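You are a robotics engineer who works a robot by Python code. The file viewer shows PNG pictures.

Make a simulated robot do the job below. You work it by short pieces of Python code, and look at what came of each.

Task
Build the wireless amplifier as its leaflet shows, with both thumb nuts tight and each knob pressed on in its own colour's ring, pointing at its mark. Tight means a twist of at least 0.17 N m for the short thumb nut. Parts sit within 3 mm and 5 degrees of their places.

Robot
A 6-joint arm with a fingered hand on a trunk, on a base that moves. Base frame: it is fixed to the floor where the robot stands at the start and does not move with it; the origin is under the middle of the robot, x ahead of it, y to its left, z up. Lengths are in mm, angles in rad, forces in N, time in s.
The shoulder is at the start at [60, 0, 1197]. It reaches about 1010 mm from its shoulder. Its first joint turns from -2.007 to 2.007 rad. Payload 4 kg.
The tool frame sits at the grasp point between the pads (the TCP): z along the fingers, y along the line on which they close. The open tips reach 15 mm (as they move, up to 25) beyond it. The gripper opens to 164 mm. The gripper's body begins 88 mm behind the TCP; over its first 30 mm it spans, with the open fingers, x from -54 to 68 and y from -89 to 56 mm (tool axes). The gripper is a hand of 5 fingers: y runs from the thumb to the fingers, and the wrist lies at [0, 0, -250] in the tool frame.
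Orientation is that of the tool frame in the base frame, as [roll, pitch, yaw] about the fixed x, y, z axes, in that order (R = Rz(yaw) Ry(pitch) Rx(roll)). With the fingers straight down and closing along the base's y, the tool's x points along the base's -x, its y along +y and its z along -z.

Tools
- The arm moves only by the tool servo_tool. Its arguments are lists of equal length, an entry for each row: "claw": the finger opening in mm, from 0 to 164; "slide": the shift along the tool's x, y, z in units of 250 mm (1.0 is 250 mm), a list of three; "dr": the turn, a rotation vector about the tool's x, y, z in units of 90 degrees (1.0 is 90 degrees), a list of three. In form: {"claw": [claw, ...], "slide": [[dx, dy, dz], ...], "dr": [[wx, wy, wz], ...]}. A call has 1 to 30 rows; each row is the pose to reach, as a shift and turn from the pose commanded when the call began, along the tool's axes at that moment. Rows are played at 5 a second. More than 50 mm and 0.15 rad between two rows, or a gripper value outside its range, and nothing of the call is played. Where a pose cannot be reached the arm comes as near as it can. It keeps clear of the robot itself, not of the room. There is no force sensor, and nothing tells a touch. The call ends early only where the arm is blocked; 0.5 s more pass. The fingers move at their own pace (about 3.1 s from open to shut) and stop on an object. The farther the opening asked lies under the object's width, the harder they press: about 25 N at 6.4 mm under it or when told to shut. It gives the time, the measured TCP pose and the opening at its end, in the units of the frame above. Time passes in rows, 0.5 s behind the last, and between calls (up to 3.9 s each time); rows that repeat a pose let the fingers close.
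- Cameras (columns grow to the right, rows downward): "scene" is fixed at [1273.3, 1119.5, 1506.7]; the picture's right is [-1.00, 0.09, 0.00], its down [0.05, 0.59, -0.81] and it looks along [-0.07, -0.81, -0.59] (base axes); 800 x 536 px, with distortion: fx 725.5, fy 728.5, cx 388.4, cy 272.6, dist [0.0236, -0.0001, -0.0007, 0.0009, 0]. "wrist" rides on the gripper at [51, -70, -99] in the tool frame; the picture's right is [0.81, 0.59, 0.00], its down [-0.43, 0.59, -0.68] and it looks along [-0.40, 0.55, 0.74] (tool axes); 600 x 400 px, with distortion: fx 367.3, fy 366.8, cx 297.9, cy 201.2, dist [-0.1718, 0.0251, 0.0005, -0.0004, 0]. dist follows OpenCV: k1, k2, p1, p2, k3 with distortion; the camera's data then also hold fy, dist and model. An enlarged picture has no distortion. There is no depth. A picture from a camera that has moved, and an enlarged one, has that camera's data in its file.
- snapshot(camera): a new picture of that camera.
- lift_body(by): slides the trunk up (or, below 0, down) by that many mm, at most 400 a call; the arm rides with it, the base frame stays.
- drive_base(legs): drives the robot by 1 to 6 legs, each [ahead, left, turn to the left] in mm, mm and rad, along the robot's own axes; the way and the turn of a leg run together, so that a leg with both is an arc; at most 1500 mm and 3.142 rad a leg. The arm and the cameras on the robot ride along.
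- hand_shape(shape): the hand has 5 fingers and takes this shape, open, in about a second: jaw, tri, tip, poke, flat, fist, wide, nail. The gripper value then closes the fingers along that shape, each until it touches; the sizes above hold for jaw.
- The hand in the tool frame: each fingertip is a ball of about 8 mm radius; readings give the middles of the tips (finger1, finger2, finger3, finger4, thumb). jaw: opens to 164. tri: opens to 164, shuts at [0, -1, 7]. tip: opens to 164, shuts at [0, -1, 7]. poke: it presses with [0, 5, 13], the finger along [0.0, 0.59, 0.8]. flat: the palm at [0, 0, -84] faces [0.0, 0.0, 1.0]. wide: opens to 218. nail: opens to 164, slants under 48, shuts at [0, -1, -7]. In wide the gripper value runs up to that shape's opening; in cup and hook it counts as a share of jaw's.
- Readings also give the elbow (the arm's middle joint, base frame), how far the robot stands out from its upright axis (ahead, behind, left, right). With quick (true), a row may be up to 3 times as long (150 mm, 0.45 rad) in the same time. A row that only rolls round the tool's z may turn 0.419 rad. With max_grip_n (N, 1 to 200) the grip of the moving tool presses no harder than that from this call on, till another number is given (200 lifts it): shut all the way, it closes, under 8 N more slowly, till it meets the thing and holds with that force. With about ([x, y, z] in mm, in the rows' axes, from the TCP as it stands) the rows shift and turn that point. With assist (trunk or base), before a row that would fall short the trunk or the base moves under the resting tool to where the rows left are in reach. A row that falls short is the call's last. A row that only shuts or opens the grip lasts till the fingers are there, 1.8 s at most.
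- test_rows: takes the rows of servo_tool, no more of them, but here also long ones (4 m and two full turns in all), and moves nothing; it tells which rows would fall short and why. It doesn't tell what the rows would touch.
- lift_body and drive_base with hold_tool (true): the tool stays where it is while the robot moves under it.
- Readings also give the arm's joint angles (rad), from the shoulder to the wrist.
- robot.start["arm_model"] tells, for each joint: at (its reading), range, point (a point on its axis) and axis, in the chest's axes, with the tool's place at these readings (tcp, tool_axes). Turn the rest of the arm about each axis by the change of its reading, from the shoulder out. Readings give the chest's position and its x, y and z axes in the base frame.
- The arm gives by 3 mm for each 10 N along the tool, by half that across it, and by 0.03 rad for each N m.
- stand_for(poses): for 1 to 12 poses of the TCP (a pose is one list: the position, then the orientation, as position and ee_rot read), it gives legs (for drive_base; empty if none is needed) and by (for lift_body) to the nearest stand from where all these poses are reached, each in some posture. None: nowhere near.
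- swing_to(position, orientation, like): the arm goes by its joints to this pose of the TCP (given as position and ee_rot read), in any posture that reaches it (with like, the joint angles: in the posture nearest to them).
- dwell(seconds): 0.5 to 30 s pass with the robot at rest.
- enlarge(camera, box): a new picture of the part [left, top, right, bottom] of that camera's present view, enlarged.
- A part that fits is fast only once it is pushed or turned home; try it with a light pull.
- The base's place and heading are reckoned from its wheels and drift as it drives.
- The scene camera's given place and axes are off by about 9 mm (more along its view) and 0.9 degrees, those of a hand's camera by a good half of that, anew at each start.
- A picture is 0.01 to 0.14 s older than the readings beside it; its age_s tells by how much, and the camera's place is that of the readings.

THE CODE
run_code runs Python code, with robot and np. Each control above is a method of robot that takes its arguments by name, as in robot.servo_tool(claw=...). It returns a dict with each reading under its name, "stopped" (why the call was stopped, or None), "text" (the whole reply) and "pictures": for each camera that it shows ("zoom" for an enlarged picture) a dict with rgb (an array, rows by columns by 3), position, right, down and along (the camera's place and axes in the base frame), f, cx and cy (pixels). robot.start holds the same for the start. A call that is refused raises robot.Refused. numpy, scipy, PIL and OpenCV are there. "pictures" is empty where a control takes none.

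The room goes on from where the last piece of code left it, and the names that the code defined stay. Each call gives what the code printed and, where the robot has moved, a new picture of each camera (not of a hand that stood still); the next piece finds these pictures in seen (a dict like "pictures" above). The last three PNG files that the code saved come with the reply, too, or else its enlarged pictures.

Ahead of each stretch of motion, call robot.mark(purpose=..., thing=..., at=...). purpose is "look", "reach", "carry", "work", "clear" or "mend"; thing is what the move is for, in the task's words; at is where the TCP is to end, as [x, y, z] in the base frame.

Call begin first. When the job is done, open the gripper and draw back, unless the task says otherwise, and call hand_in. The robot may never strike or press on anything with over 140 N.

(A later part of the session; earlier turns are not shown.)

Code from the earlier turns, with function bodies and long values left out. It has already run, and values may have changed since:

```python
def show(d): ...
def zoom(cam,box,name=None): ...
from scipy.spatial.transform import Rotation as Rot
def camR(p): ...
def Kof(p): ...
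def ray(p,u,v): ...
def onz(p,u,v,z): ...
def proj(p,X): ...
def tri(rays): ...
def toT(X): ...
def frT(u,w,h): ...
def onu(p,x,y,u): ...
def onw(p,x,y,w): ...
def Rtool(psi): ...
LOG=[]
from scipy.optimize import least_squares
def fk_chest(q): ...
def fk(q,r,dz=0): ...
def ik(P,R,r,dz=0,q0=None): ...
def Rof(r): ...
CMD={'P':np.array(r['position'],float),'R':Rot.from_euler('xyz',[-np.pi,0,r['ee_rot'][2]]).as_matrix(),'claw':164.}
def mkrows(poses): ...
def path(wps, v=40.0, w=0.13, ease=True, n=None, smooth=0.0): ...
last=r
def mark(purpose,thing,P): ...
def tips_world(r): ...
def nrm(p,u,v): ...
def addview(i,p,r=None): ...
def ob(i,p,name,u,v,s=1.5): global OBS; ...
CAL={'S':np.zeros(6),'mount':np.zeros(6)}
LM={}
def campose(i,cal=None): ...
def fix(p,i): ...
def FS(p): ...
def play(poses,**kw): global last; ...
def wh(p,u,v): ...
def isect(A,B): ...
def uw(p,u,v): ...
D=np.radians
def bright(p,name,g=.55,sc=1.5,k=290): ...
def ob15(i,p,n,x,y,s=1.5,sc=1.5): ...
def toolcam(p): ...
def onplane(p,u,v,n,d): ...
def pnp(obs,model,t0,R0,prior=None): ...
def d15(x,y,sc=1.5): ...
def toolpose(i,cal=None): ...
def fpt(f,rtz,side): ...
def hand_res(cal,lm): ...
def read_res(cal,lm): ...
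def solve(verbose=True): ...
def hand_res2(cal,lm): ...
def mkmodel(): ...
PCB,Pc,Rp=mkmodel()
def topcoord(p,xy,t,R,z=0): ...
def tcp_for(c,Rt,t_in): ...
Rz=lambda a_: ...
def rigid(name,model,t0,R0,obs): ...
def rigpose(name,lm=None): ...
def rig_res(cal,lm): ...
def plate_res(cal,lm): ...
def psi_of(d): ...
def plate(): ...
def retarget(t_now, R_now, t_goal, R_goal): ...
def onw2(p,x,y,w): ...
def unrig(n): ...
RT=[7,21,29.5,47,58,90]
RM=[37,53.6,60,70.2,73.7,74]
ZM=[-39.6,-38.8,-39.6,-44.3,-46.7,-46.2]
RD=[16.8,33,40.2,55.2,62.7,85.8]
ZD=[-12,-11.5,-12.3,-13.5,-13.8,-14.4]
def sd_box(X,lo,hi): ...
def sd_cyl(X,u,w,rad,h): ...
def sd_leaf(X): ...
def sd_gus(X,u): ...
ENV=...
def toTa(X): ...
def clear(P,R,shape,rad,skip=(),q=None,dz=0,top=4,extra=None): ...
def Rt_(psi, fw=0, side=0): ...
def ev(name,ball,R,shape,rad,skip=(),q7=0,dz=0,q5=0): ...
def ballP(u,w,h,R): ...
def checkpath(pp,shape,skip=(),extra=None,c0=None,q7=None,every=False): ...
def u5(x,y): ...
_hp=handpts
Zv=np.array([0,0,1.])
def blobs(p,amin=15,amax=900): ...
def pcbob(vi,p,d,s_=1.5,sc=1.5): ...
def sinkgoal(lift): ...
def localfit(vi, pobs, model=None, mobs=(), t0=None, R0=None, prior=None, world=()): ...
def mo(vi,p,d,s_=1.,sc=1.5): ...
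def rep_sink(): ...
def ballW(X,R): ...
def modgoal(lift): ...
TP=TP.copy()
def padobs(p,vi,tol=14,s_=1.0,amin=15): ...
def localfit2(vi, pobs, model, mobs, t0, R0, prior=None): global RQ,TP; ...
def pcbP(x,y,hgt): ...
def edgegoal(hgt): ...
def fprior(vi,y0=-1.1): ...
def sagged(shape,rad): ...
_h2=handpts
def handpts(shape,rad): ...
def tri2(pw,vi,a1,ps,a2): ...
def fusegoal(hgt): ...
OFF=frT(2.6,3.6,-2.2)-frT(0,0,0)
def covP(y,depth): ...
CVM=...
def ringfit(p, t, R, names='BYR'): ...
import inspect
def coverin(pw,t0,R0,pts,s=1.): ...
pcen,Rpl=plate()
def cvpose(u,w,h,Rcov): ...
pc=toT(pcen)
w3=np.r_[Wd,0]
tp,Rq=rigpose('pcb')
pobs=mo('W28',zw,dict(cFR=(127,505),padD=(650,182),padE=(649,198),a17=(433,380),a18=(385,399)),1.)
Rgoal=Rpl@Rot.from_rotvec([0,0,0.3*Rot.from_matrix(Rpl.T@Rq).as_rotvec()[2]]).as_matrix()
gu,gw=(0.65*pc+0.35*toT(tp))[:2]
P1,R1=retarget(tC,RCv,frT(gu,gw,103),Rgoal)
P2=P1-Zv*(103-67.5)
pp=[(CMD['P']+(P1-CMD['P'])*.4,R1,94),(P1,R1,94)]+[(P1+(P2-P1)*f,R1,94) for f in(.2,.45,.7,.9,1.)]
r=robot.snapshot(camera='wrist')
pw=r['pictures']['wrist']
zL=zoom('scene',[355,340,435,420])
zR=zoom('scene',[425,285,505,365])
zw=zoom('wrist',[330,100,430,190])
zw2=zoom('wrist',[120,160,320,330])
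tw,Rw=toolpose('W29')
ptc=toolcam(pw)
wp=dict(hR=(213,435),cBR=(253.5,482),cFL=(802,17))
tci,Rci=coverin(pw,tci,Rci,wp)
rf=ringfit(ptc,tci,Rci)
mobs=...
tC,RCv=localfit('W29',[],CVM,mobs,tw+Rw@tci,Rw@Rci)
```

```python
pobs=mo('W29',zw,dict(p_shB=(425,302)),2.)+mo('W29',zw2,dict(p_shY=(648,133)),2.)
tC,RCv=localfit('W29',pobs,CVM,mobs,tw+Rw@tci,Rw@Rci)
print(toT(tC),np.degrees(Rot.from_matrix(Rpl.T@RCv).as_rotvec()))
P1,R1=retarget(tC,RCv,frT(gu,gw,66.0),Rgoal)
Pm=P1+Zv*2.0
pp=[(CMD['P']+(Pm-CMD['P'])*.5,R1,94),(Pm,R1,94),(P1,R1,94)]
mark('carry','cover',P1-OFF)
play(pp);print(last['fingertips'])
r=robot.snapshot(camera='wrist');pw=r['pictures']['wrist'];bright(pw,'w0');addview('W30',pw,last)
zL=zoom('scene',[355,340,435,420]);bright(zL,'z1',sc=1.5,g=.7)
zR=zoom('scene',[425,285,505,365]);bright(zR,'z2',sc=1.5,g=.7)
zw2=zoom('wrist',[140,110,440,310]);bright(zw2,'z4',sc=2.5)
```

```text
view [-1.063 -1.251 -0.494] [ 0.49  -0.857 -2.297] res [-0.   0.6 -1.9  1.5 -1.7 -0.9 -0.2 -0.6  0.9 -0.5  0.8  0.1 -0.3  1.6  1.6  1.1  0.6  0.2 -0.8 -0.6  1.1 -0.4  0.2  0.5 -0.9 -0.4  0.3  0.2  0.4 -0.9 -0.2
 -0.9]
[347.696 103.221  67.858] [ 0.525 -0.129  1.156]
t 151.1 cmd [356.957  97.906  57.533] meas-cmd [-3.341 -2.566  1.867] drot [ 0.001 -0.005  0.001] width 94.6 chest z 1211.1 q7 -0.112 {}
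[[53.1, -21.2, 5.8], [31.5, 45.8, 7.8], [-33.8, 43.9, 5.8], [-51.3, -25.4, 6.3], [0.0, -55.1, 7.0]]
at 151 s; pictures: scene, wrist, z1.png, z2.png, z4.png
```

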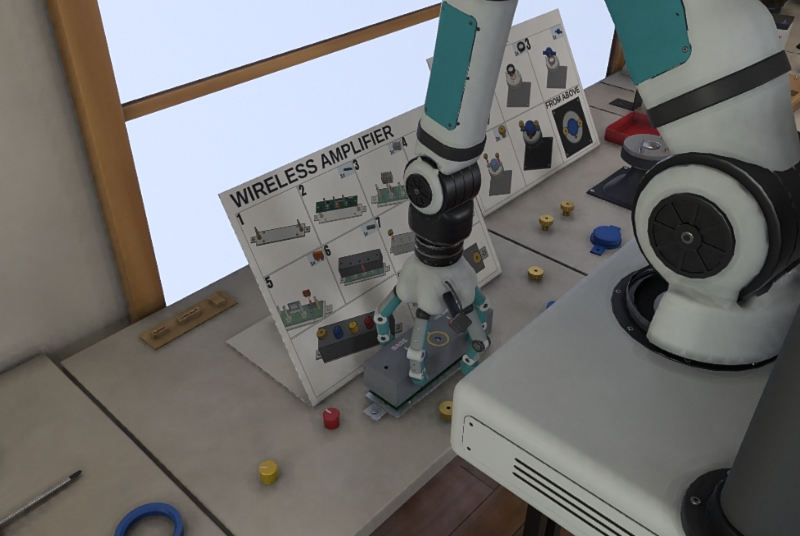

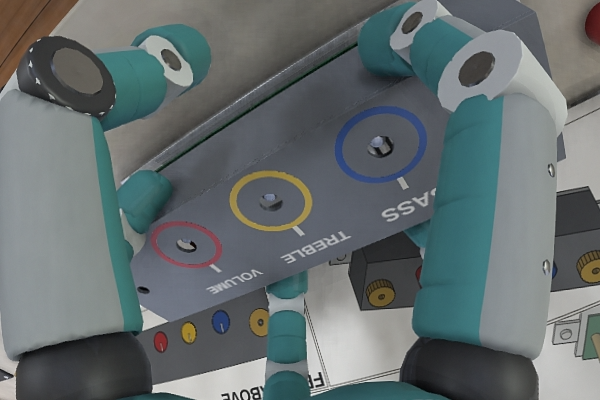

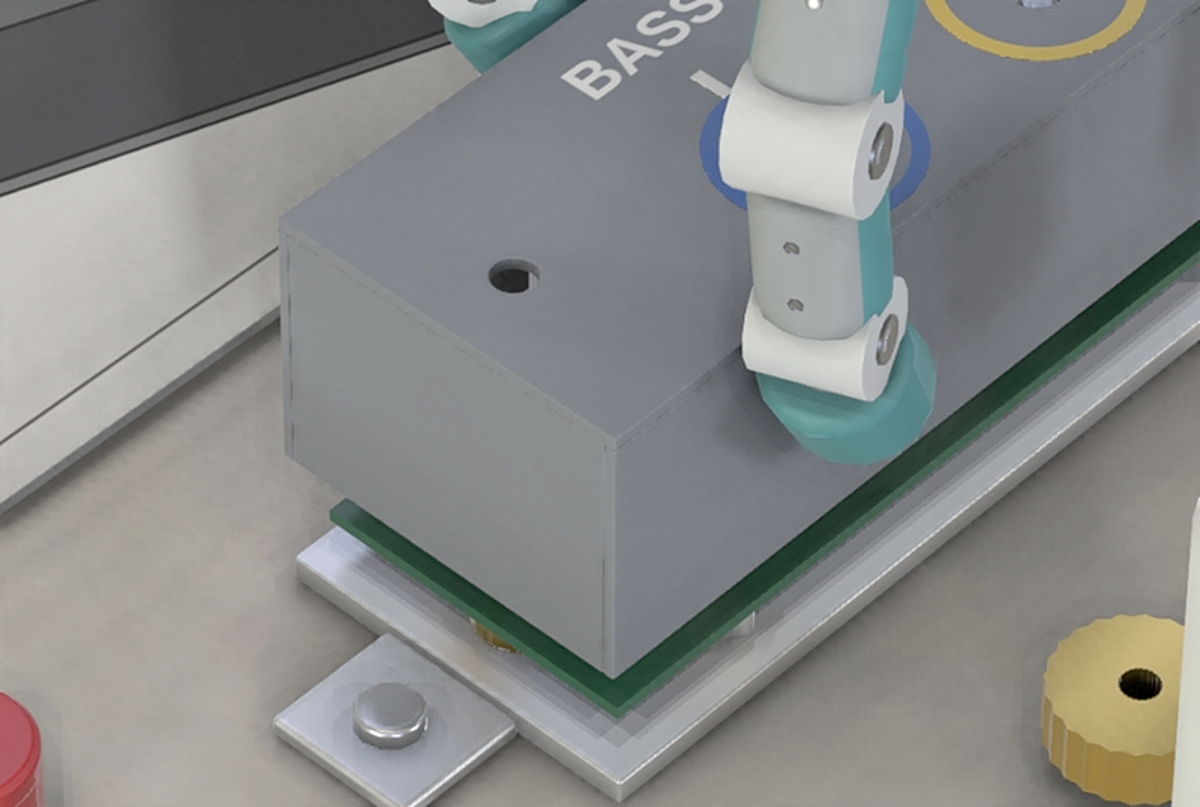

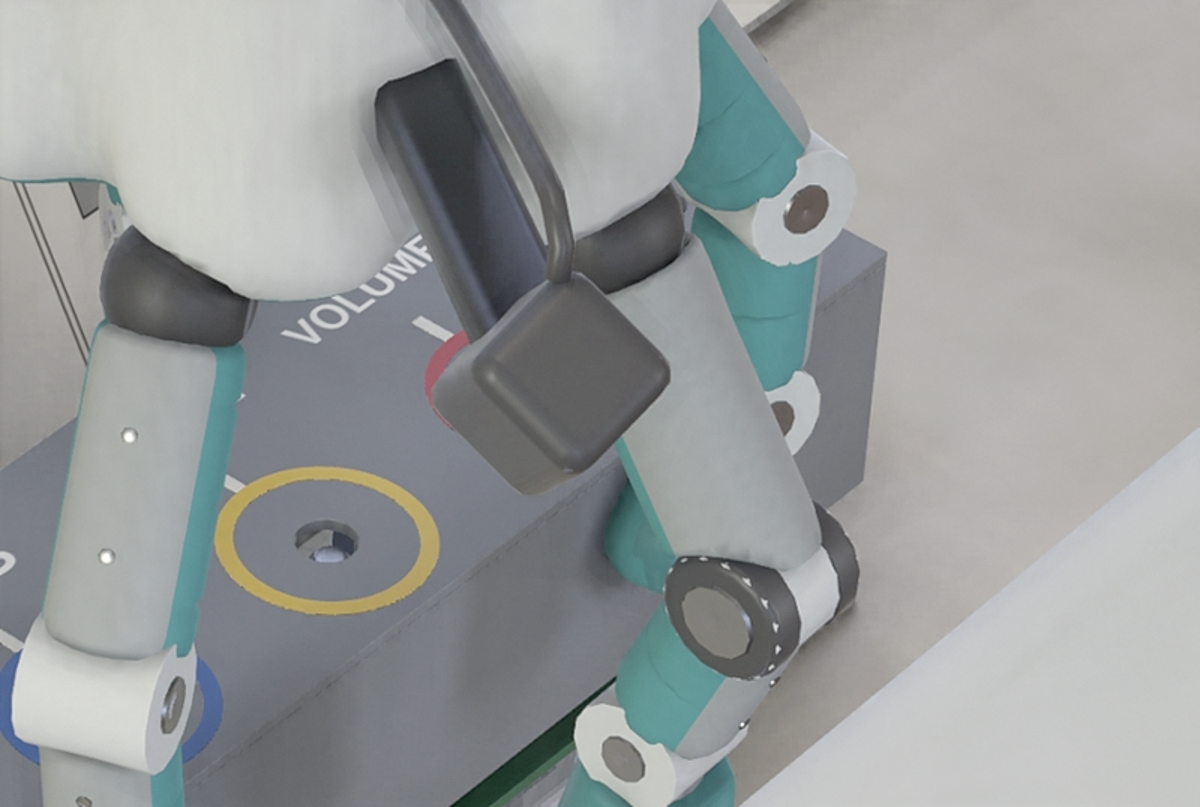

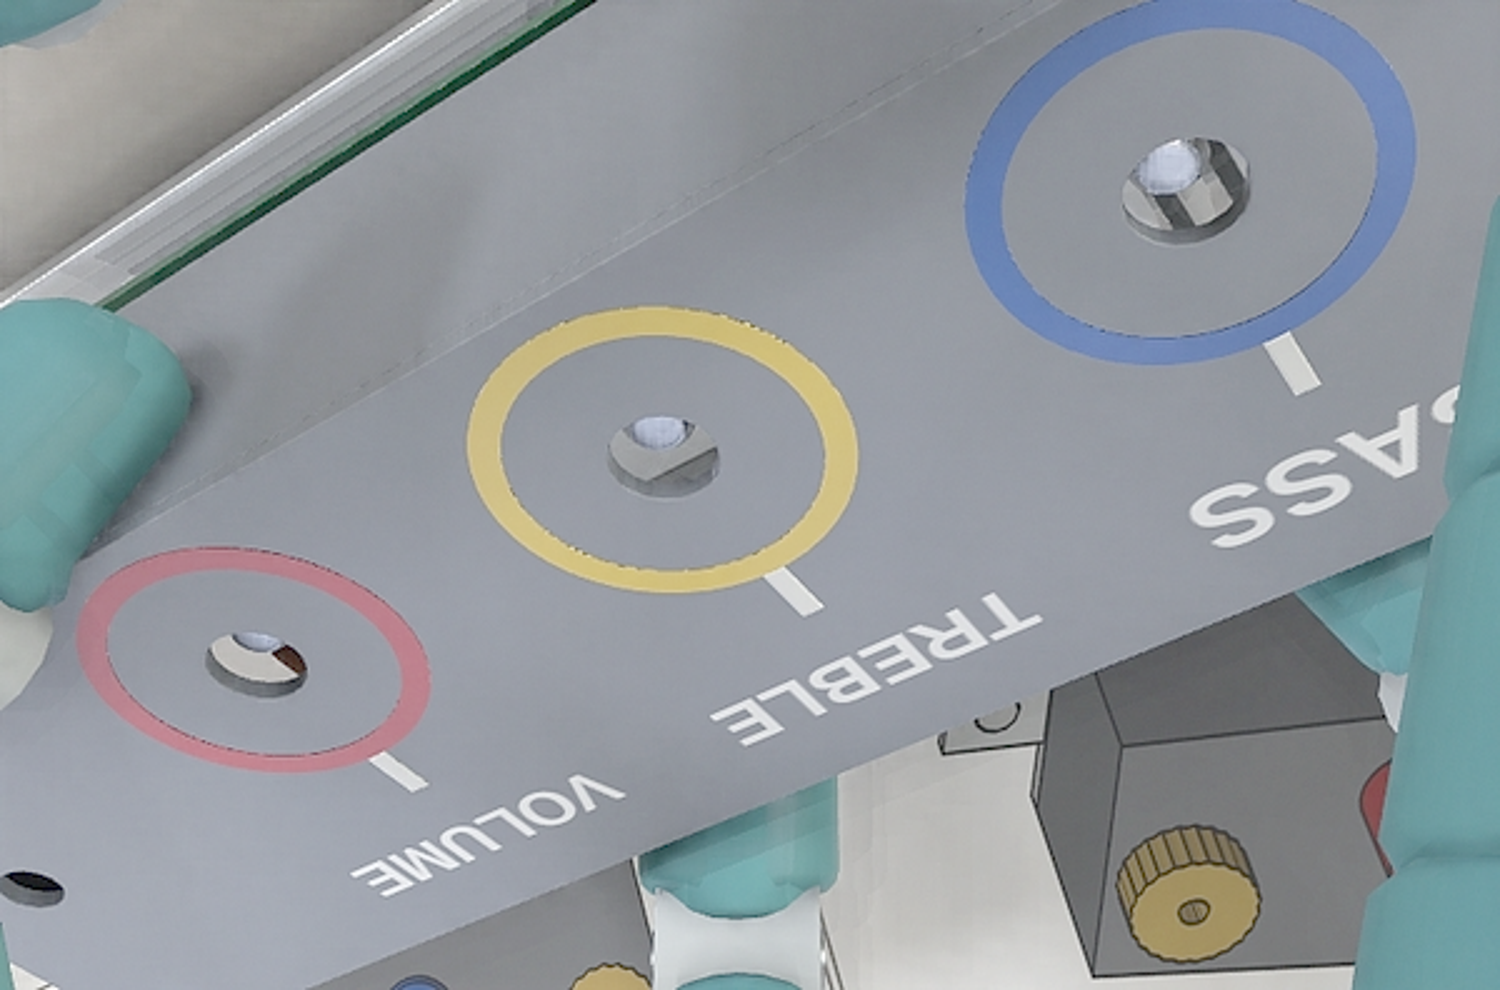

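```python
tw,Rw=toolpose('W30');ptc=toolcam(pw);tci,Rci=coverin(pw,tci,Rci,dict(cFL=(802,17)))
rf=ringfit(ptc,tci,Rci)
mobs=[('W30',n,nrm(pw,*xy),.3/pw['f']) for n,xy in rf.items()]+mo('W30',zw2,dict(hR=(32,888)),1.,sc=2.5)
mobs+=mo('S',zL,dict(cBL=(279,217),cFL=(614,441),hL=(514,276),bBL=(286,454),bFL=(614,679)),1.5)+mo('S',zR,dict(Y=(327,540.5),cFR=(887,253),bFR=(863,482)),1.5)
pobs=mo('W30',zw2,dict(p_shB=(1169,166),p_shY=(659,427),p_shR=(257,636)),1.,sc=2.5)
tC,RCv=localfit('W30',pobs,CVM,mobs,tw+Rw@tci,Rw@Rci)
print(toT(tC),np.degrees(Rot.from_matrix(Rpl.T@RCv).as_rotvec()))
for n in 'BYR': print(n,toT(tC+RCv@CVM[n])-toT(tp+Rq@PCB['p_sh'+n]))
print('L',toT(tC+RCv@CVM['hL'])-toT(LM['postL']),'R',toT(tC+RCv@CVM['hR'])-toT(LM['postR']))
```

```text
ring B [0.19 0.41] 13.85 1.0
  ring Y [0.07 0.3 ] 13.79 1.0
  ring R [0.05 0.25] 13.75 1.0
[-7.15 10.85 -6.71] [-0.53 -0.18  1.73] [-0.4 -0.4  0.1 -0.   0.1  0.3  0.2  0.2 -0.3 -0.1]
  ring B [0.05 0.19] 13.76 1.0
  ring Y [-0.03 -0.01] 13.68 1.0
  ring R [ 0.08 -0.15] 13.63 1.0
view [-0.963 -0.902 -0.535] [ 0.112  0.697 -2.165] res [ 0.3  1.  -2.7  2.6 -1.   1.4 -0.3 -0.5  0.8 -0.6  1.2 -0.9 -0.6 -0.3  0.4  0.5 -0.  -1.2  0.9 -1.   0.2 -0.2 -0.9 -1.2  0.4 -0.5  0.5 -1.6  0.3 -2.2]
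[347.359 106.862  65.633] [ 0.019 -0.178  0.052]
B [0.384 0.692 2.222]
Y [0.541 0.815 2.269]
R [0.289 0.648 2.442]
L [-0.139  1.142  8.683] R [0.018 0.98  9.126]
at 151 s; pictures: none, as the robot has not moved
```

```python
P1,R1=retarget(tC,RCv,frT(gu,gw+0.1,65.0),Rgoal)
pp=[(P1-Zv*d,R1,94) for d in(0,1.5,3.5,6,8.5,11,14,17,19)]
mark('carry','cover',pp[-1][0]-OFF)
play(pp);print(last['fingertips'])
r=robot.snapshot(camera='wrist');pw=r['pictures']['wrist'];addview('W31',pw,last)
zL=zoom('scene',[355,345,435,425]);bright(zL,'z1',sc=1.5,g=.7)
zR=zoom('scene',[425,295,505,375]);bright(zR,'z2',sc=1.5,g=.7)
zw2=zoom('wrist',[130,110,445,320]);bright(zw2,'z4',sc=2.5)
```

```text
t 153.4 cmd [356.876  97.065  37.927] meas-cmd [-3.074 -3.214  4.273] drot [-0.    -0.005  0.005] width 94.3 chest z 1211.1 q7 -0.108 {}
[[53.1, -21.7, 5.6], [32.1, 46.0, 7.8], [-32.7, 44.7, 5.9], [-49.6, -23.7, 5.7], [0.0, -55.1, 7.0]]
at 153 s; pictures: scene, wrist, z1.png, z2.png, z4.png
```

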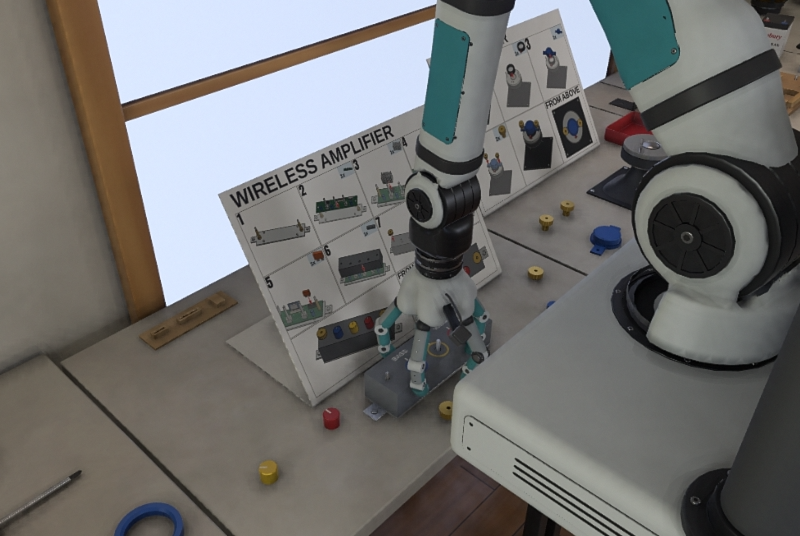

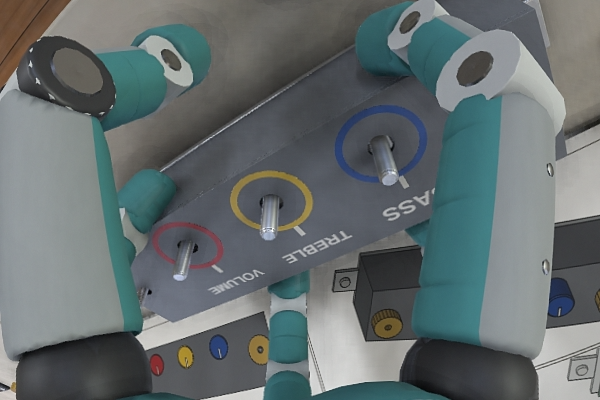

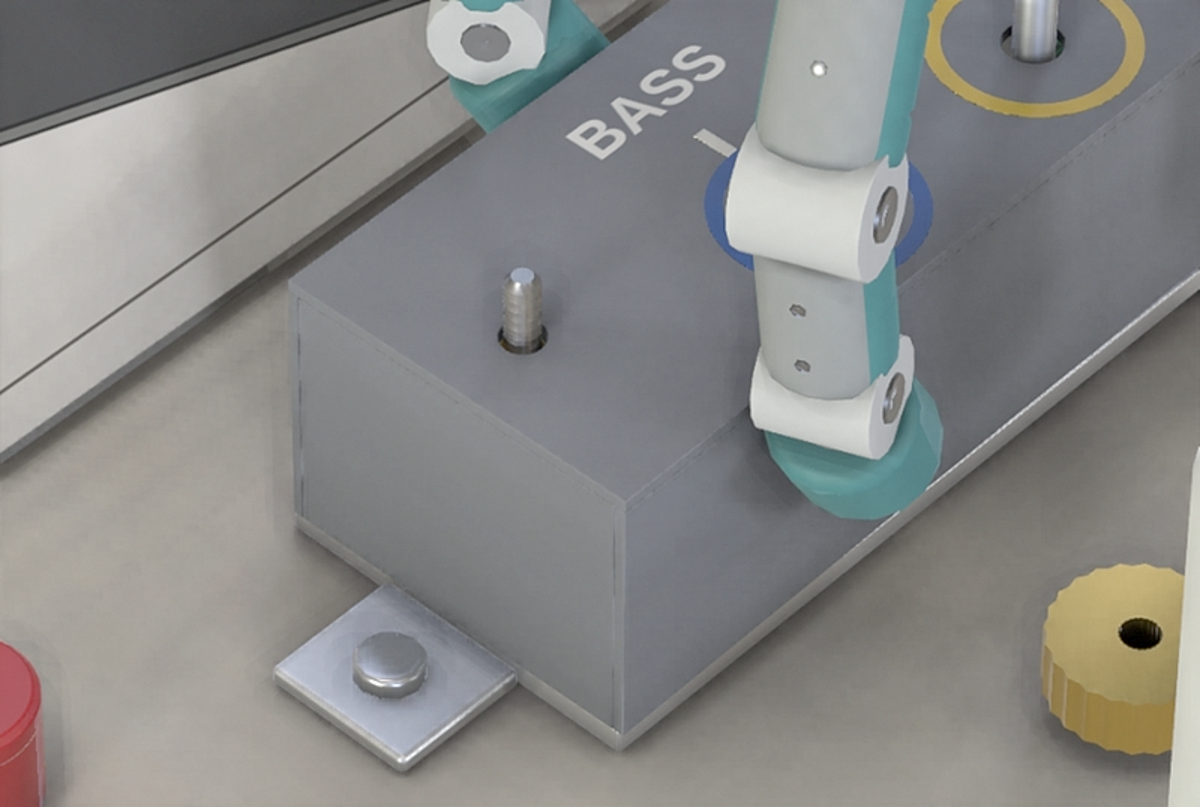

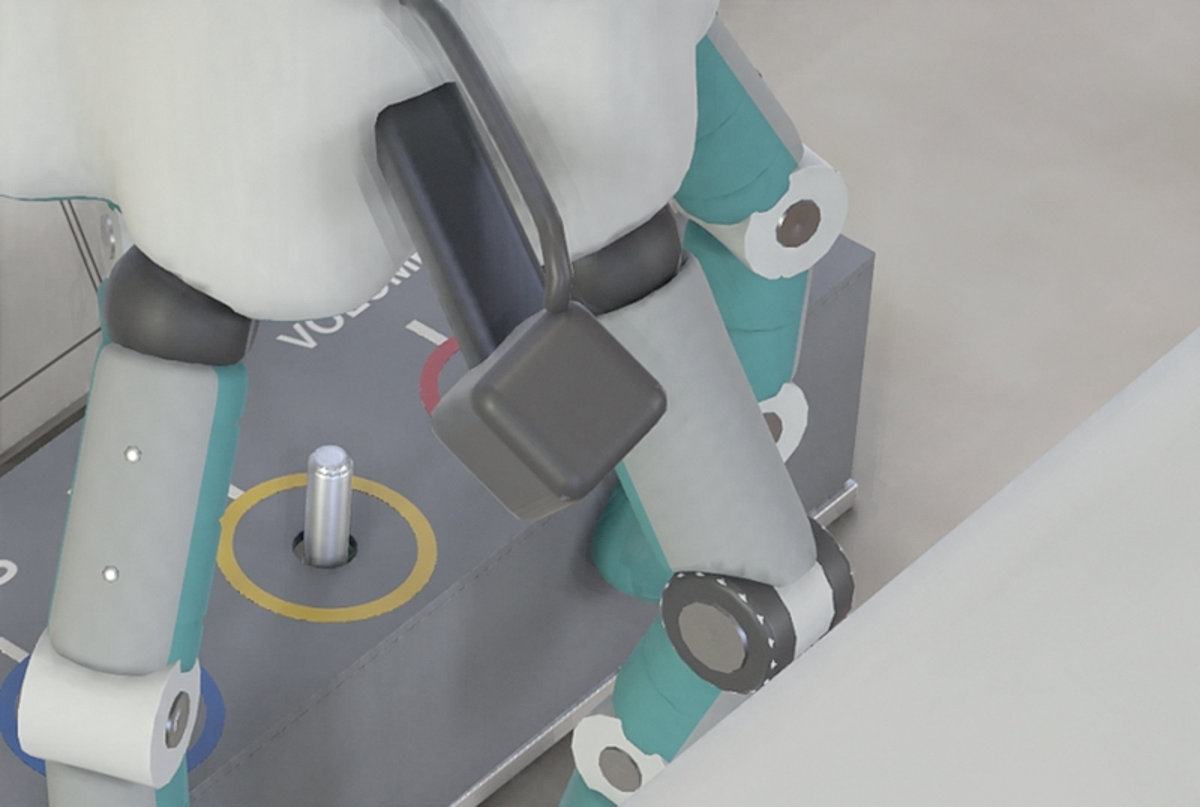

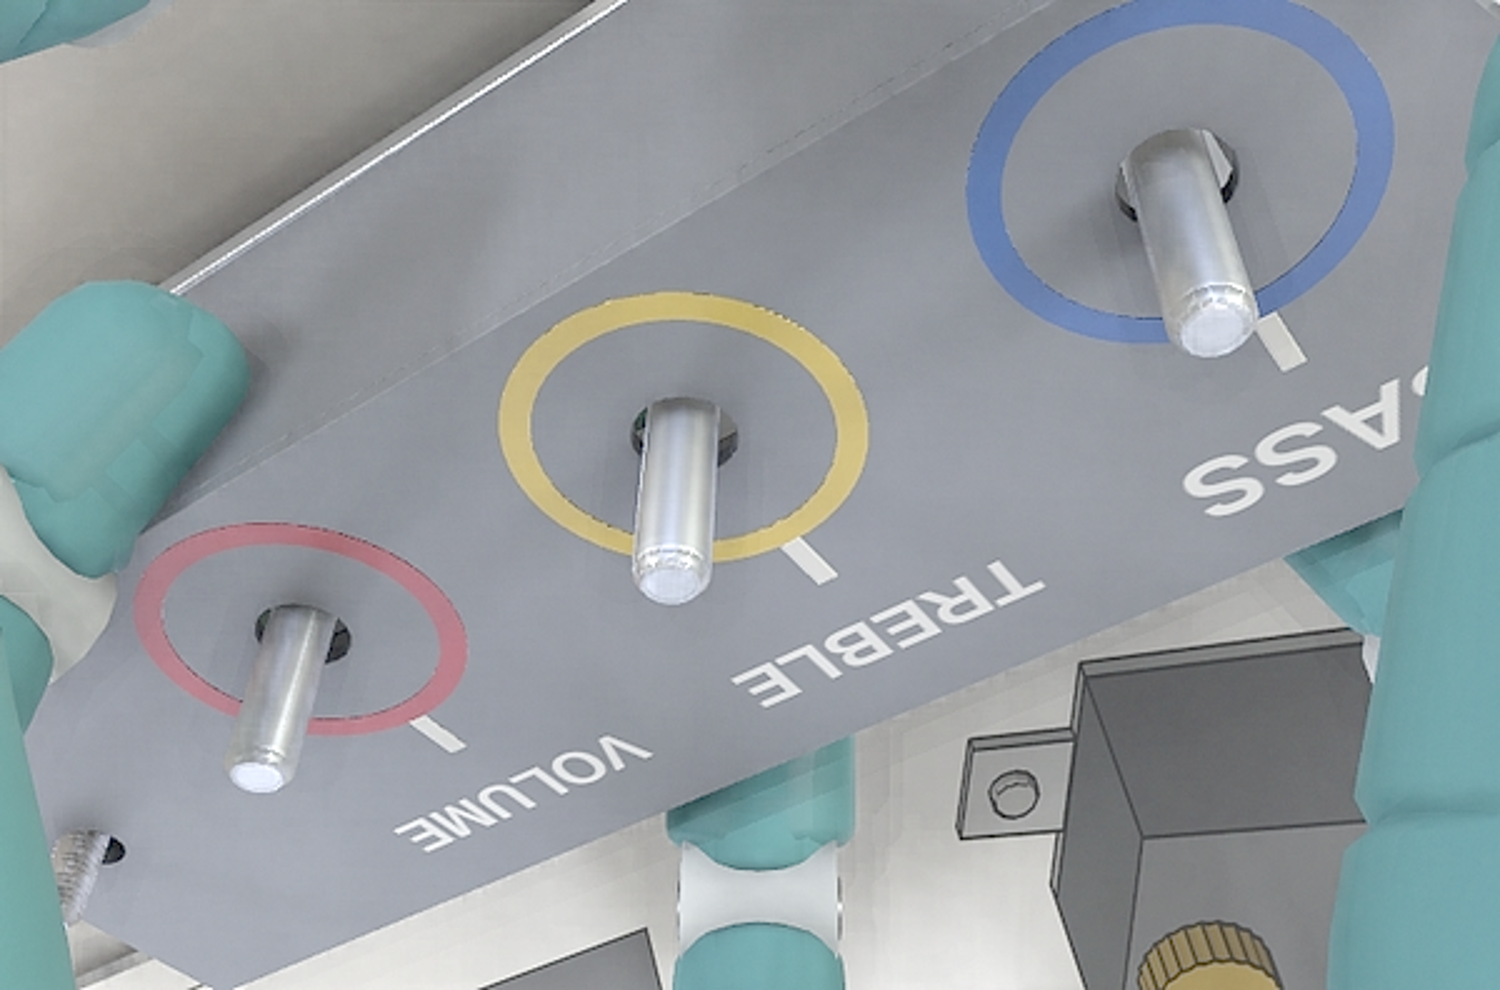

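```python
zn2=zoom('scene',[515,258,560,288]);bright(zn2,'z1',sc=1.5,g=.7)
zn1=zoom('scene',[425,394,470,424]);bright(zn1,'z2',sc=1.5,g=.7)
zst=zoom('scene',[375,365,405,385]);bright(zst,'z3',sc=1.5,g=.7)
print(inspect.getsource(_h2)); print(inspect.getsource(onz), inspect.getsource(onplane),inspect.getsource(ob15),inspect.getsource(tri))
```

```text
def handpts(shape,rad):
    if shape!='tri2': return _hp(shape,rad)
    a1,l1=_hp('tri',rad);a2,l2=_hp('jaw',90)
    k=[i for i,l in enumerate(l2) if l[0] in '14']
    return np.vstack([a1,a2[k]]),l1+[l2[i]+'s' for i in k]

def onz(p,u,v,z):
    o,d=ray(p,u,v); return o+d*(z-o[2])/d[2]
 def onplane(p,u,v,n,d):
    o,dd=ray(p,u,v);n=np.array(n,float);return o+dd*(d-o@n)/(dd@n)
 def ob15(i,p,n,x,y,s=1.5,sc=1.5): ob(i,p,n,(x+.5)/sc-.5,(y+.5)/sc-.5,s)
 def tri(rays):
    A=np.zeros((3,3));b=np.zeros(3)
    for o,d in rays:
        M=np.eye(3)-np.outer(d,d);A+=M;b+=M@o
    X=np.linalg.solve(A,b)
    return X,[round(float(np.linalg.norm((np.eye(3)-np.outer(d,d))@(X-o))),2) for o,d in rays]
at 153 s; pictures: z1.png, z2.png, z3.png
```

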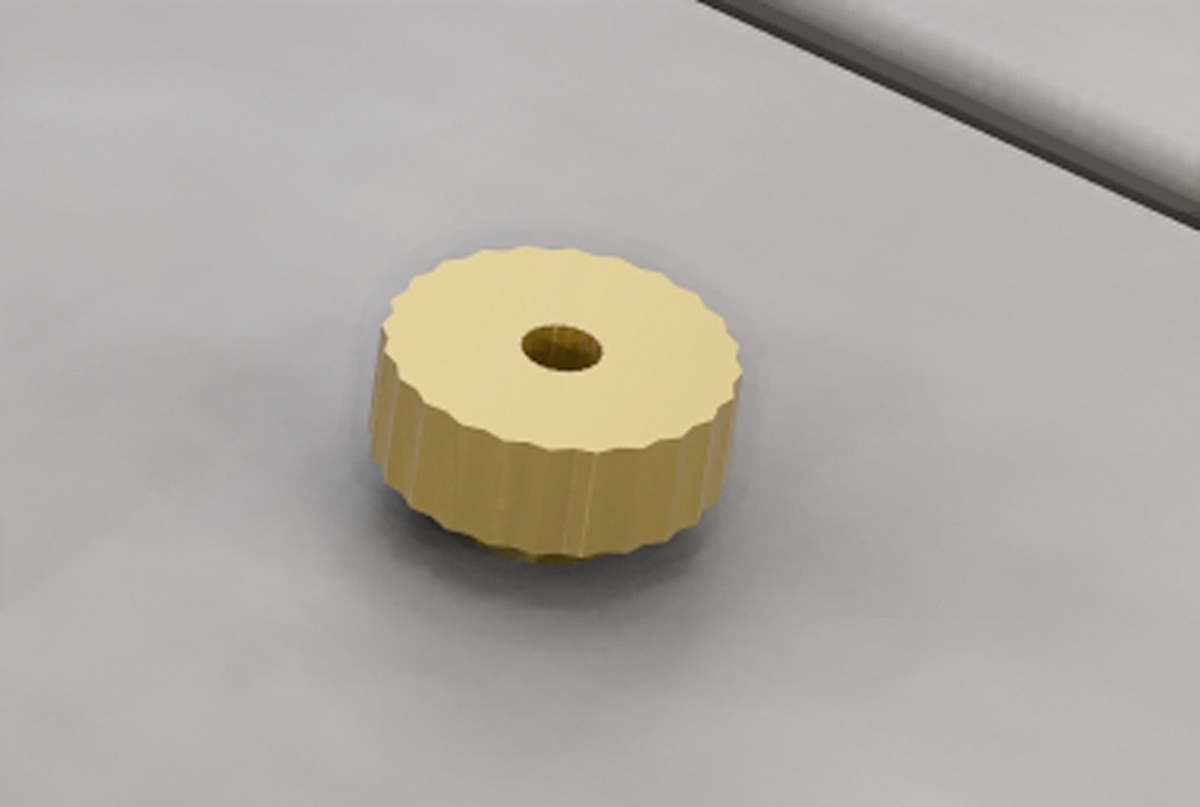

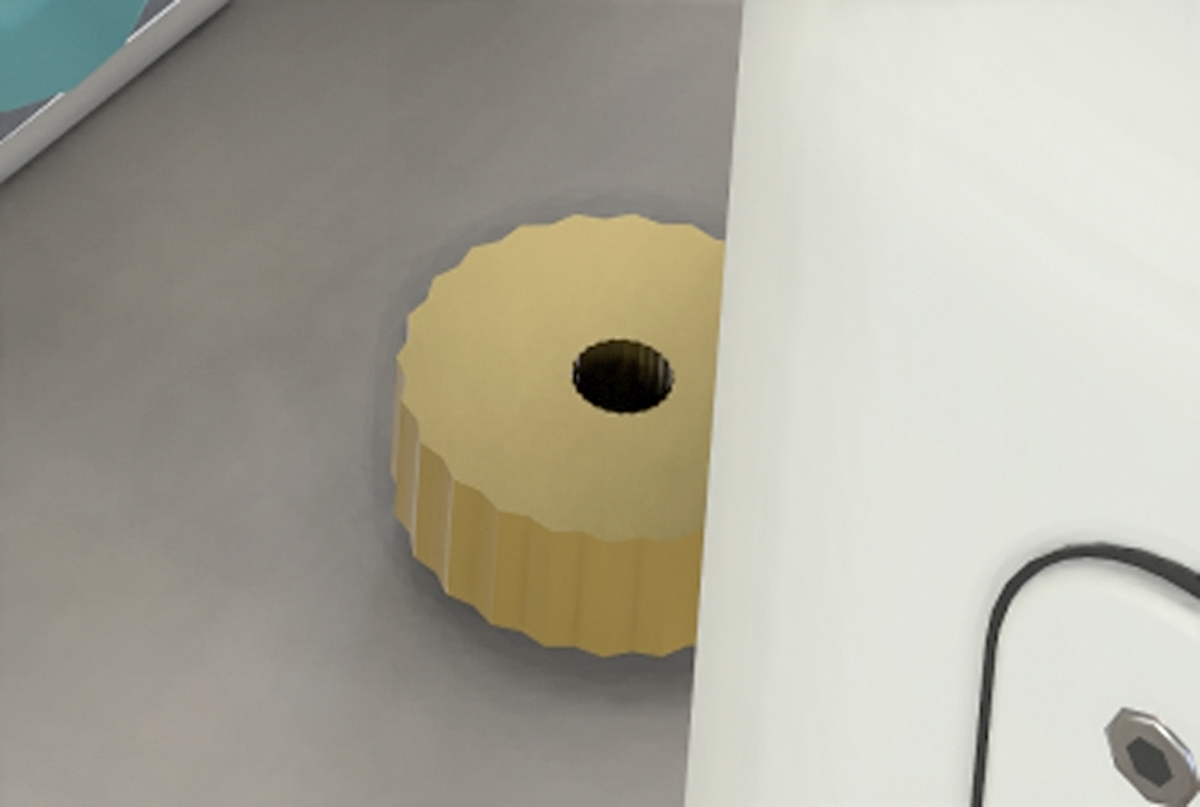

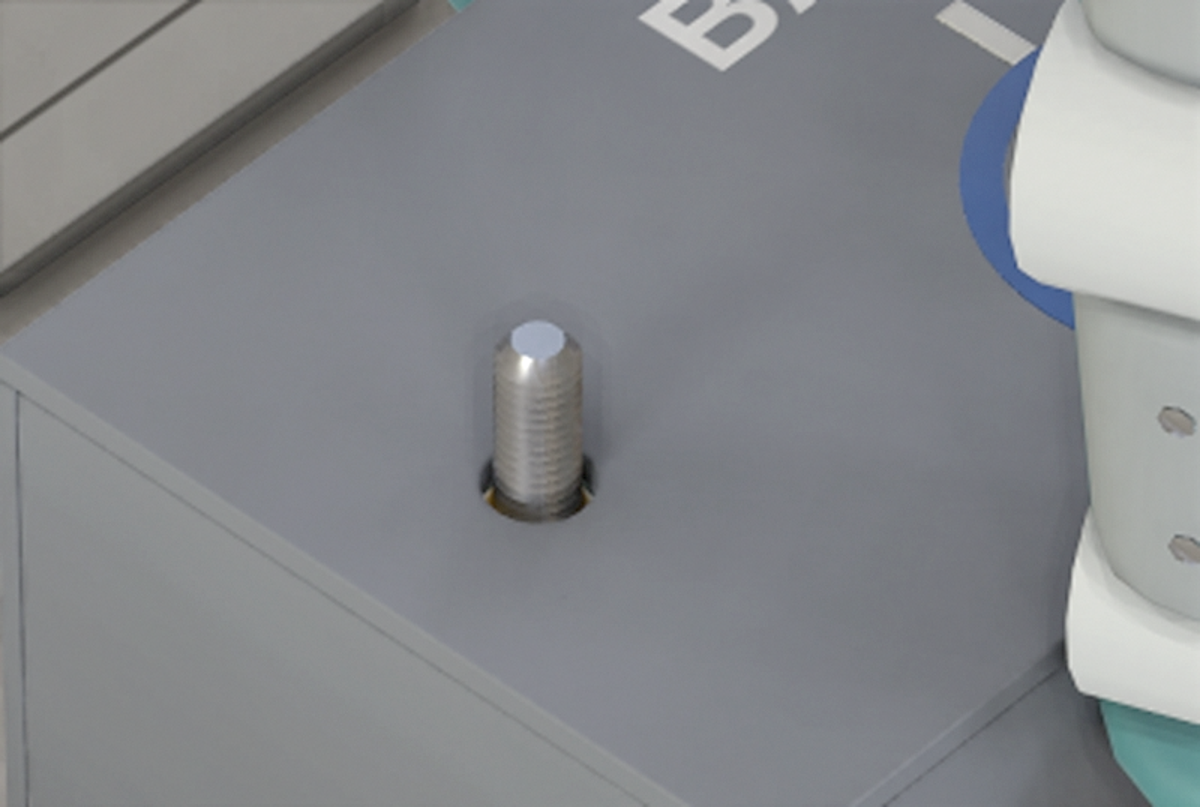

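```python
T_=798.
f2=FS(zn2);f1=FS(zn1)
for hh in(14.5,15.5,16.6):
    c=onz(f2,*d15(562,348),T_+hh);l=onz(f2,*d15(381,329),T_+hh);r_=onz(f2,*d15(743,372),T_+hh)
    print(hh,toT(c).round(1),np.linalg.norm(l-r_),np.linalg.norm(onz(f2,*d15(521,346),T_+hh)-onz(f2,*d15(603,350),T_+hh)), 'nut1',toT(onz(f1,*d15(623,376),T_+hh)).round(1))
e=onz(f2,*d15(595,452),T_+16.)
s=least_squares(lambda H:proj(f2,e-Zv*H[0])[0]-d15(582,556),[9.]);print('disc',s.x,s.fun)
e=onz(f1,*d15(610,540),T_+16.)
s=least_squares(lambda H:proj(f1,e-Zv*H[0])[0]-d15(606,657),[9.]);print('disc',s.x,s.fun)
fs=FS(zst)
print('stud top',toT(onz(fs,*d15(538,340),T_+56.7)),toT(LM['postL']))
s=least_squares(lambda H:proj(fs,LM['postL']-Zv*H[0])[0]-d15(537,481),[9.]);print('stud over cover',s.x,s.fun)
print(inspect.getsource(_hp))
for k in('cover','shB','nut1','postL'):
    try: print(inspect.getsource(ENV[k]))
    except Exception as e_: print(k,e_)
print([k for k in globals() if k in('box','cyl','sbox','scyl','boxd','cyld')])
```

```text
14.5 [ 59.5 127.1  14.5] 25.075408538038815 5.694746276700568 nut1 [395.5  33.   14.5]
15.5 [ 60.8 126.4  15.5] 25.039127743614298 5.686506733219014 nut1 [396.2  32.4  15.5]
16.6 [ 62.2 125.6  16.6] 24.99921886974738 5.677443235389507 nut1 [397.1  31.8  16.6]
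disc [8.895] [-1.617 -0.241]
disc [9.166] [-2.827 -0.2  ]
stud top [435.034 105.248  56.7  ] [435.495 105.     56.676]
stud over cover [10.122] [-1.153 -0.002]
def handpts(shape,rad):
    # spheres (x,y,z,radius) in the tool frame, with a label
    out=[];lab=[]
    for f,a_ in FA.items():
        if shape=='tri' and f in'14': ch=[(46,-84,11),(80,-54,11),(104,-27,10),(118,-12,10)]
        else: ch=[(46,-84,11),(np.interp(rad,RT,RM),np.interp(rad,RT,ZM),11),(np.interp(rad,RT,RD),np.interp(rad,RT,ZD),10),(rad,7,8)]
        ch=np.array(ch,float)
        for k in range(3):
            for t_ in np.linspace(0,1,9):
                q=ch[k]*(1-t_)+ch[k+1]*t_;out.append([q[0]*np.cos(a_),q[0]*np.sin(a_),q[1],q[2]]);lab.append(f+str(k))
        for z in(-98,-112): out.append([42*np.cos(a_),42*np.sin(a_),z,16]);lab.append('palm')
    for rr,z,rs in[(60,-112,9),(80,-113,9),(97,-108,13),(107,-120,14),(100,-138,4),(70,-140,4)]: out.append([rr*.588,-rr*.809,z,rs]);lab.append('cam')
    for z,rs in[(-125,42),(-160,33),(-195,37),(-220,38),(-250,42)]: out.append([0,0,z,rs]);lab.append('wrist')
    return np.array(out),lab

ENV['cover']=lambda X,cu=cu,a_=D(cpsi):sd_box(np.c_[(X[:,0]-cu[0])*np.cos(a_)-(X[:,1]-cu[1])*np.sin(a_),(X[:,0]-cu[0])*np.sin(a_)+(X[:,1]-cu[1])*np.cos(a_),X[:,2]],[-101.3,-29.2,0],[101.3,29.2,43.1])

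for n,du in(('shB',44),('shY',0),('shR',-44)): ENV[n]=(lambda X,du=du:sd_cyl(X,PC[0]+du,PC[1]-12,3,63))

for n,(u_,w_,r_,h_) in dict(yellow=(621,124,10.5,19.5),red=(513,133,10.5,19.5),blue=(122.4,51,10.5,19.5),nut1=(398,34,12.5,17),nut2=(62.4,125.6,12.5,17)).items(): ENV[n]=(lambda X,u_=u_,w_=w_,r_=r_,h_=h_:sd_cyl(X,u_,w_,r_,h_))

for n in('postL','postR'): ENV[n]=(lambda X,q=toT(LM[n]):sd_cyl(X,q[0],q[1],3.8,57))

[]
at 153 s; pictures: none, as the robot has not moved
```

```python
ENV['cover']=lambda X,cu=(347.4,105.9),a_=D(0.5):sd_box(np.c_[(X[:,0]-cu[0])*np.cos(a_)-(X[:,1]-cu[1])*np.sin(a_),(X[:,0]-cu[0])*np.sin(a_)+(X[:,1]-cu[1])*np.cos(a_),X[:,2]],[-101.3,-29.2,0],[101.3,29.2,47])
for k in ['pcb','sinkblock','sink','potB','potY','potR','socket','holder','cap1','cap2','cap3','module','fuse']:
    if k not in('sinkblock',): ENV.pop(k,None)
ENV['nut1']=lambda X:sd_cyl(X,396.4,32.3,12.5,16)
print(RT,RM,ZM,RD,ZD)
for psi in(0,18,36,72,144):
  for rad in(20.5,26,30,36):
    R=Rt_(psi);P=ballP(396.4,32.3,12.,R)-OFF
    q,e=ik(P,R,last,0,np.array(last['joint angles']))
    print(psi,rad,clear(P,R,'jaw',rad,('nut1','table'),q,0,2),q.round(2),round(e,1))
for j in robot.start['arm_model']['joints'] if 'joints' in robot.start['arm_model'] else []: print(j['range'])
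for rad in(20.5,24,28,32):
    print('post',rad,min(clear(ballP(435.4,105.1,57.5,Rt_(ps_))-OFF,Rt_(ps_),'jaw',rad,('cover','postL','table'),None,0,1)[0] for ps_ in range(0,360,6)))
```

```text
[7, 21, 29.5, 47, 58, 90] [37, 53.6, 60, 70.2, 73.7, 74] [-39.6, -38.8, -39.6, -44.3, -46.7, -46.2] [16.8, 33, 40.2, 55.2, 62.7, 85.8] [-12, -11.5, -12.3, -13.5, -13.8, -14.4]
0 20.5 [(-4.3, 'cover', '21'), (12.6, 'shY', '30')] [-0.03  0.63  0.    2.56  0.01 -0.06  0.04] 0.0
0 26 [(-7.1, 'cover', '21'), (8.3, 'shY', '30')] [-0.03  0.63  0.    2.56  0.01 -0.06  0.04] 0.0
0 30 [(-8.9, 'cover', '21'), (5.5, 'shY', '30')] [-0.03  0.63  0.    2.56  0.01 -0.06  0.04] 0.0
0 36 [(-11.1, 'cover', '21'), (2.0, 'shY', '30')] [-0.03  0.63  0.    2.56  0.01 -0.06  0.04] 0.0
18 20.5 [(-9.4, 'cover', '31'), (1.9, 'shB', '30')] [-0.03  0.63  0.    2.56  0.01 -0.06 -0.28] 0.0
18 26 [(-11.4, 'cover', '31'), (0.3, 'shB', '30')] [-0.03  0.63  0.    2.56  0.01 -0.06 -0.28] 0.0
18 30 [(-12.5, 'cover', '31'), (-0.1, 'shB', '30')] [-0.03  0.63  0.    2.56  0.01 -0.06 -0.28] 0.0
18 36 [(-14.9, 'cover', '31'), (-0.0, 'shB', '31')] [-0.03  0.63  0.    2.56  0.01 -0.06 -0.28] 0.0
36 20.5 [(-10.0, 'cover', '31'), (-3.3, 'shB', '30')] [-0.03  0.63  0.    2.56  0.01 -0.06 -0.59] 0.0
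36 26 [(-12.9, 'cover', '31'), (-6.7, 'shB', '30')] [-0.03  0.63  0.    2.56  0.01 -0.06 -0.59] 0.0
36 30 [(-14.4, 'cover', '31'), (-8.1, 'shB', '30')] [-0.03  0.63  0.    2.56  0.01 -0.06 -0.59] 0.0
36 36 [(-16.6, 'cover', '31'), (-8.2, 'shB', '31')] [-0.03  0.63  0.    2.56  0.01 -0.06 -0.59] 0.0
72 20.5 [(-4.3, 'cover', '31'), (12.6, 'shY', '40')] [-0.03  0.63  0.    2.56  0.01 -0.06 -1.22] 0.0
72 26 [(-7.1, 'cover', '31'), (8.3, 'shY', '40')] [-0.03  0.63  0.    2.56  0.01 -0.06 -1.22] 0.0
72 30 [(-8.9, 'cover', '31'), (5.5, 'shY', '40')] [-0.03  0.63  0.    2.56  0.01 -0.06 -1.22] 0.0
72 36 [(-11.1, 'cover', '31'), (2.0, 'shY', '40')] [-0.03  0.63  0.    2.56  0.01 -0.06 -1.22] 0.0
144 20.5 [(-4.3, 'cover', '41'), (12.6, 'shY', 'T0')] [-0.03  0.63  0.    2.56  0.01 -0.06 -2.48] 0.0
144 26 [(-7.1, 'cover', '41'), (8.3, 'shY', 'T0')] [-0.03  0.63  0.    2.56  0.01 -0.06 -2.48] 0.0
144 30 [(-8.9, 'cover', '41'), (5.5, 'shY', 'T0')] [-0.03  0.63  0.    2.56  0.01 -0.06 -2.48] 0.0
144 36 [(-11.1, 'cover', '41'), (2.0, 'shY', 'T0')] [-0.03  0.63  0.    2.56  0.01 -0.06 -2.48] 0.0
post 20.5 (6.3, 'shB', '12')
post 24 (3.9, 'shB', '12')
post 28 (1.1, 'shB', '12')
post 32 (-1.8, 'shB', '12')
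at 153 s; pictures: none, as the robot has not moved
```

```python
am=robot.start['arm_model'];print(am if len(str(am))<1500 else str(am)[:1500])
n1=np.array([396.4,32.3]);dv=np.array([.588,-.809])
for tot,rad in((26,49.5),(24,47.5),(22,43),(18,36),(15,29),(12.5,23),(11.5,20.5)):
    c=n1+dv*tot;R=Rt_(0.5);P=ballP(c[0],c[1],12.7,R)-OFF
    q,e=ik(P,R,last,0,np.array(last['joint angles']))
    print(tot,rad,c.round(1),clear(P,R,'jaw',rad,('table',),q,0,3),q.round(2),round(e,1))
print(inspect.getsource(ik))
import re
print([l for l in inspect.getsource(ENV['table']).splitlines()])
```

```text
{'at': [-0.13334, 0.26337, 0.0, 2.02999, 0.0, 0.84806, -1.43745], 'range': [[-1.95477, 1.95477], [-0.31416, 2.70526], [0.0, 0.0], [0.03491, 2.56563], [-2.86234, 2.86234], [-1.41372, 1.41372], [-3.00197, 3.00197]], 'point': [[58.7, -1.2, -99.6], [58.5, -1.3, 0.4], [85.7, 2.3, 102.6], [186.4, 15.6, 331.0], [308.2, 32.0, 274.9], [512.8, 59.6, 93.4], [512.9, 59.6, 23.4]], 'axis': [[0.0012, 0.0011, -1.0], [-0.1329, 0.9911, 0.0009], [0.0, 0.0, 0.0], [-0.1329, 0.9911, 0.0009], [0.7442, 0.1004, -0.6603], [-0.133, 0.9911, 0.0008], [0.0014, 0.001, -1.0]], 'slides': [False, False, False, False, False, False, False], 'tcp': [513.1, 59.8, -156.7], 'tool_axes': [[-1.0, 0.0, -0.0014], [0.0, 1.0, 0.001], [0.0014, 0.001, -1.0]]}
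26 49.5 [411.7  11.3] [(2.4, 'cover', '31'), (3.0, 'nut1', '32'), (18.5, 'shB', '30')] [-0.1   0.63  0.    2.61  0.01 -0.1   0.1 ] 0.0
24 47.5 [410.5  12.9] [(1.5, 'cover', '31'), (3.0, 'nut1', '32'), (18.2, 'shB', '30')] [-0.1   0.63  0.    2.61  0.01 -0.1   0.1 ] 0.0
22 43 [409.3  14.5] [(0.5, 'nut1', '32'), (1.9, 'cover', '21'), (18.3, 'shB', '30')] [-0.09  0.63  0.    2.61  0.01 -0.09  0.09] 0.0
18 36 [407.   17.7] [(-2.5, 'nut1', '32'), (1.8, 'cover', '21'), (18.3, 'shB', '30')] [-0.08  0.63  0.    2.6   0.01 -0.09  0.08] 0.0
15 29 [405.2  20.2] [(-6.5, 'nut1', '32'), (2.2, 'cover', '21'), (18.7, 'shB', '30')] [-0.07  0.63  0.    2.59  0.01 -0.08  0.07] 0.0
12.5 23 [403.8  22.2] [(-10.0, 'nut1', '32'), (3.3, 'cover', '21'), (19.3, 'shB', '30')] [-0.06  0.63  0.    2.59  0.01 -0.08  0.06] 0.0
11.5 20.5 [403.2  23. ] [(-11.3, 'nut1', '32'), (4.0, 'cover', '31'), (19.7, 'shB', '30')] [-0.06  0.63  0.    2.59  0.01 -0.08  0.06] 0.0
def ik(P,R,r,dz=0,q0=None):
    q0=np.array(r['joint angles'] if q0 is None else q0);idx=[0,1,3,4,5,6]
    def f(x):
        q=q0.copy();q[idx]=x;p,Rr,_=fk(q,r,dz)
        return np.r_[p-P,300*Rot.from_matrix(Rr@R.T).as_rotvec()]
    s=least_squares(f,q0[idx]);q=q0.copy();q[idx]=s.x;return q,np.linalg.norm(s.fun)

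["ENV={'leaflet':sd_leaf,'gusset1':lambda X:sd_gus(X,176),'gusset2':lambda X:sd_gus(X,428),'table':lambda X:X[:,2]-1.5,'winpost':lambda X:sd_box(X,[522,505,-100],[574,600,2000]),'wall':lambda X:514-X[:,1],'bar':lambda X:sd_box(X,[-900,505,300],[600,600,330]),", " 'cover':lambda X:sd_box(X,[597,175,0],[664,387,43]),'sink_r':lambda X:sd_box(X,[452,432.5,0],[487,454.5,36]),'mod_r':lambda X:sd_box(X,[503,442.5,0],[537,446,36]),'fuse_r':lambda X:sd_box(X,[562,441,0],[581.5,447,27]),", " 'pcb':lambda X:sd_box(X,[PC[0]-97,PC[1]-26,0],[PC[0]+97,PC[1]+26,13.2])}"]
at 153 s; pictures: none, as the robot has not moved
```

```python
q0=np.array(last['joint angles'])
for dz in(0,40,60,80,100):
    out=[]
    for (u,w,h) in((411.7,11.3,19.7),(411.7,11.3,50),(405,16,75),(390,40,90),(403,23,19.7),(403,23,60),(415,50,85),(435.4,105,85),(435.4,105,62)):
        q,e=ik(frT(u,w,h),Rt_(0.5),last,dz,q0);out.append(round(q[3],3))
    print(dz,out)
print(toT(last['chest position']),toT(last['position']))
```

```text
0 [np.float64(2.615), np.float64(2.656), np.float64(2.673), np.float64(2.623), np.float64(2.588), np.float64(2.64), np.float64(2.587), np.float64(2.425), np.float64(2.407)]
40 [np.float64(2.549), np.float64(2.6), np.float64(2.627), np.float64(2.585), np.float64(2.524), np.float64(2.589), np.float64(2.548), np.float64(2.391), np.float64(2.366)]
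60 [np.float64(2.512), np.float64(2.567), np.float64(2.598), np.float64(2.561), np.float64(2.488), np.float64(2.558), np.float64(2.524), np.float64(2.37), np.float64(2.341)]
80 [np.float64(2.473), np.float64(2.532), np.float64(2.566), np.float64(2.533), np.float64(2.45), np.float64(2.525), np.float64(2.496), np.float64(2.345), np.float64(2.313)]
100 [np.float64(2.432), np.float64(2.494), np.float64(2.532), np.float64(2.502), np.float64(2.409), np.float64(2.489), np.float64(2.466), np.float64(2.318), np.float64(2.283)]
[ 384.696 -282.363  413.1  ] [353.802  93.851  42.2  ]
at 153 s; pictures: none, as the robot has not moved
```

```python
P0=CMD['P'].copy();R0=CMD['R'].copy()
sh=-w3*8.5+Zv*2
mark('clear','cover',P0+sh+Zv*85-OFF)
play([(P0+sh*f,R0,c) for f,c in((.15,104),(.4,115),(.65,126),(.9,136),(1,140))])
m0=np.array(last['position']);c0=last['chest position'][2]
last=robot.lift_body(by=85);LOG.append(last)
print(last['text'])
print(toT(last['position'])-toT(m0),last['chest position'][2]-c0)
CMD['P']=CMD['P']+Zv*85
print('meas-cmd',toT(last['position'])-toT(CMD['P']))
```

```text
t 156.1 cmd [356.876  88.565  39.927] meas-cmd [-1.471 -4.148  3.573] drot [0.01  0.    0.017] width 141.6 chest z 1211.1 q7 -0.15 {}
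t: 157.7
position: [1157.5, 404.5, 926.9]
ee_rot: [-3.137, -0.002, 0.809]
width: 138.5
shape: jaw
fingertips: [[73.9, -24.2, 6.8], [45.4, 62.4, 7.7], [-46.2, 63.4, 6.5], [-74.4, -23.6, 5.8], [0.5, -78.5, 6.9]]
joint angles: [0.113, 0.562, 0.0, 2.454, 0.017, 0.127, -0.161]
elbow: [1099.9, 476.0, 1571.7]
trunk travel left (down, up): [-825.0, 165.0]
robot x, y, heading: [922.1, 689.8, -0.79]
stands out: [450.0, 346.0, 308.0, 315.0]
chest position: [923.3, 688.7, 1295.6]
chest axes: [[0.7046, -0.7096, -0.0012], [0.7096, 0.7046, -0.0007], [0.0013, -0.0003, 1.0]]
[ 0.164  1.27  85.4  ] 84.5
meas-cmd [-1.308 -2.878  3.973]
at 158 s; pictures: scene, wrist
```

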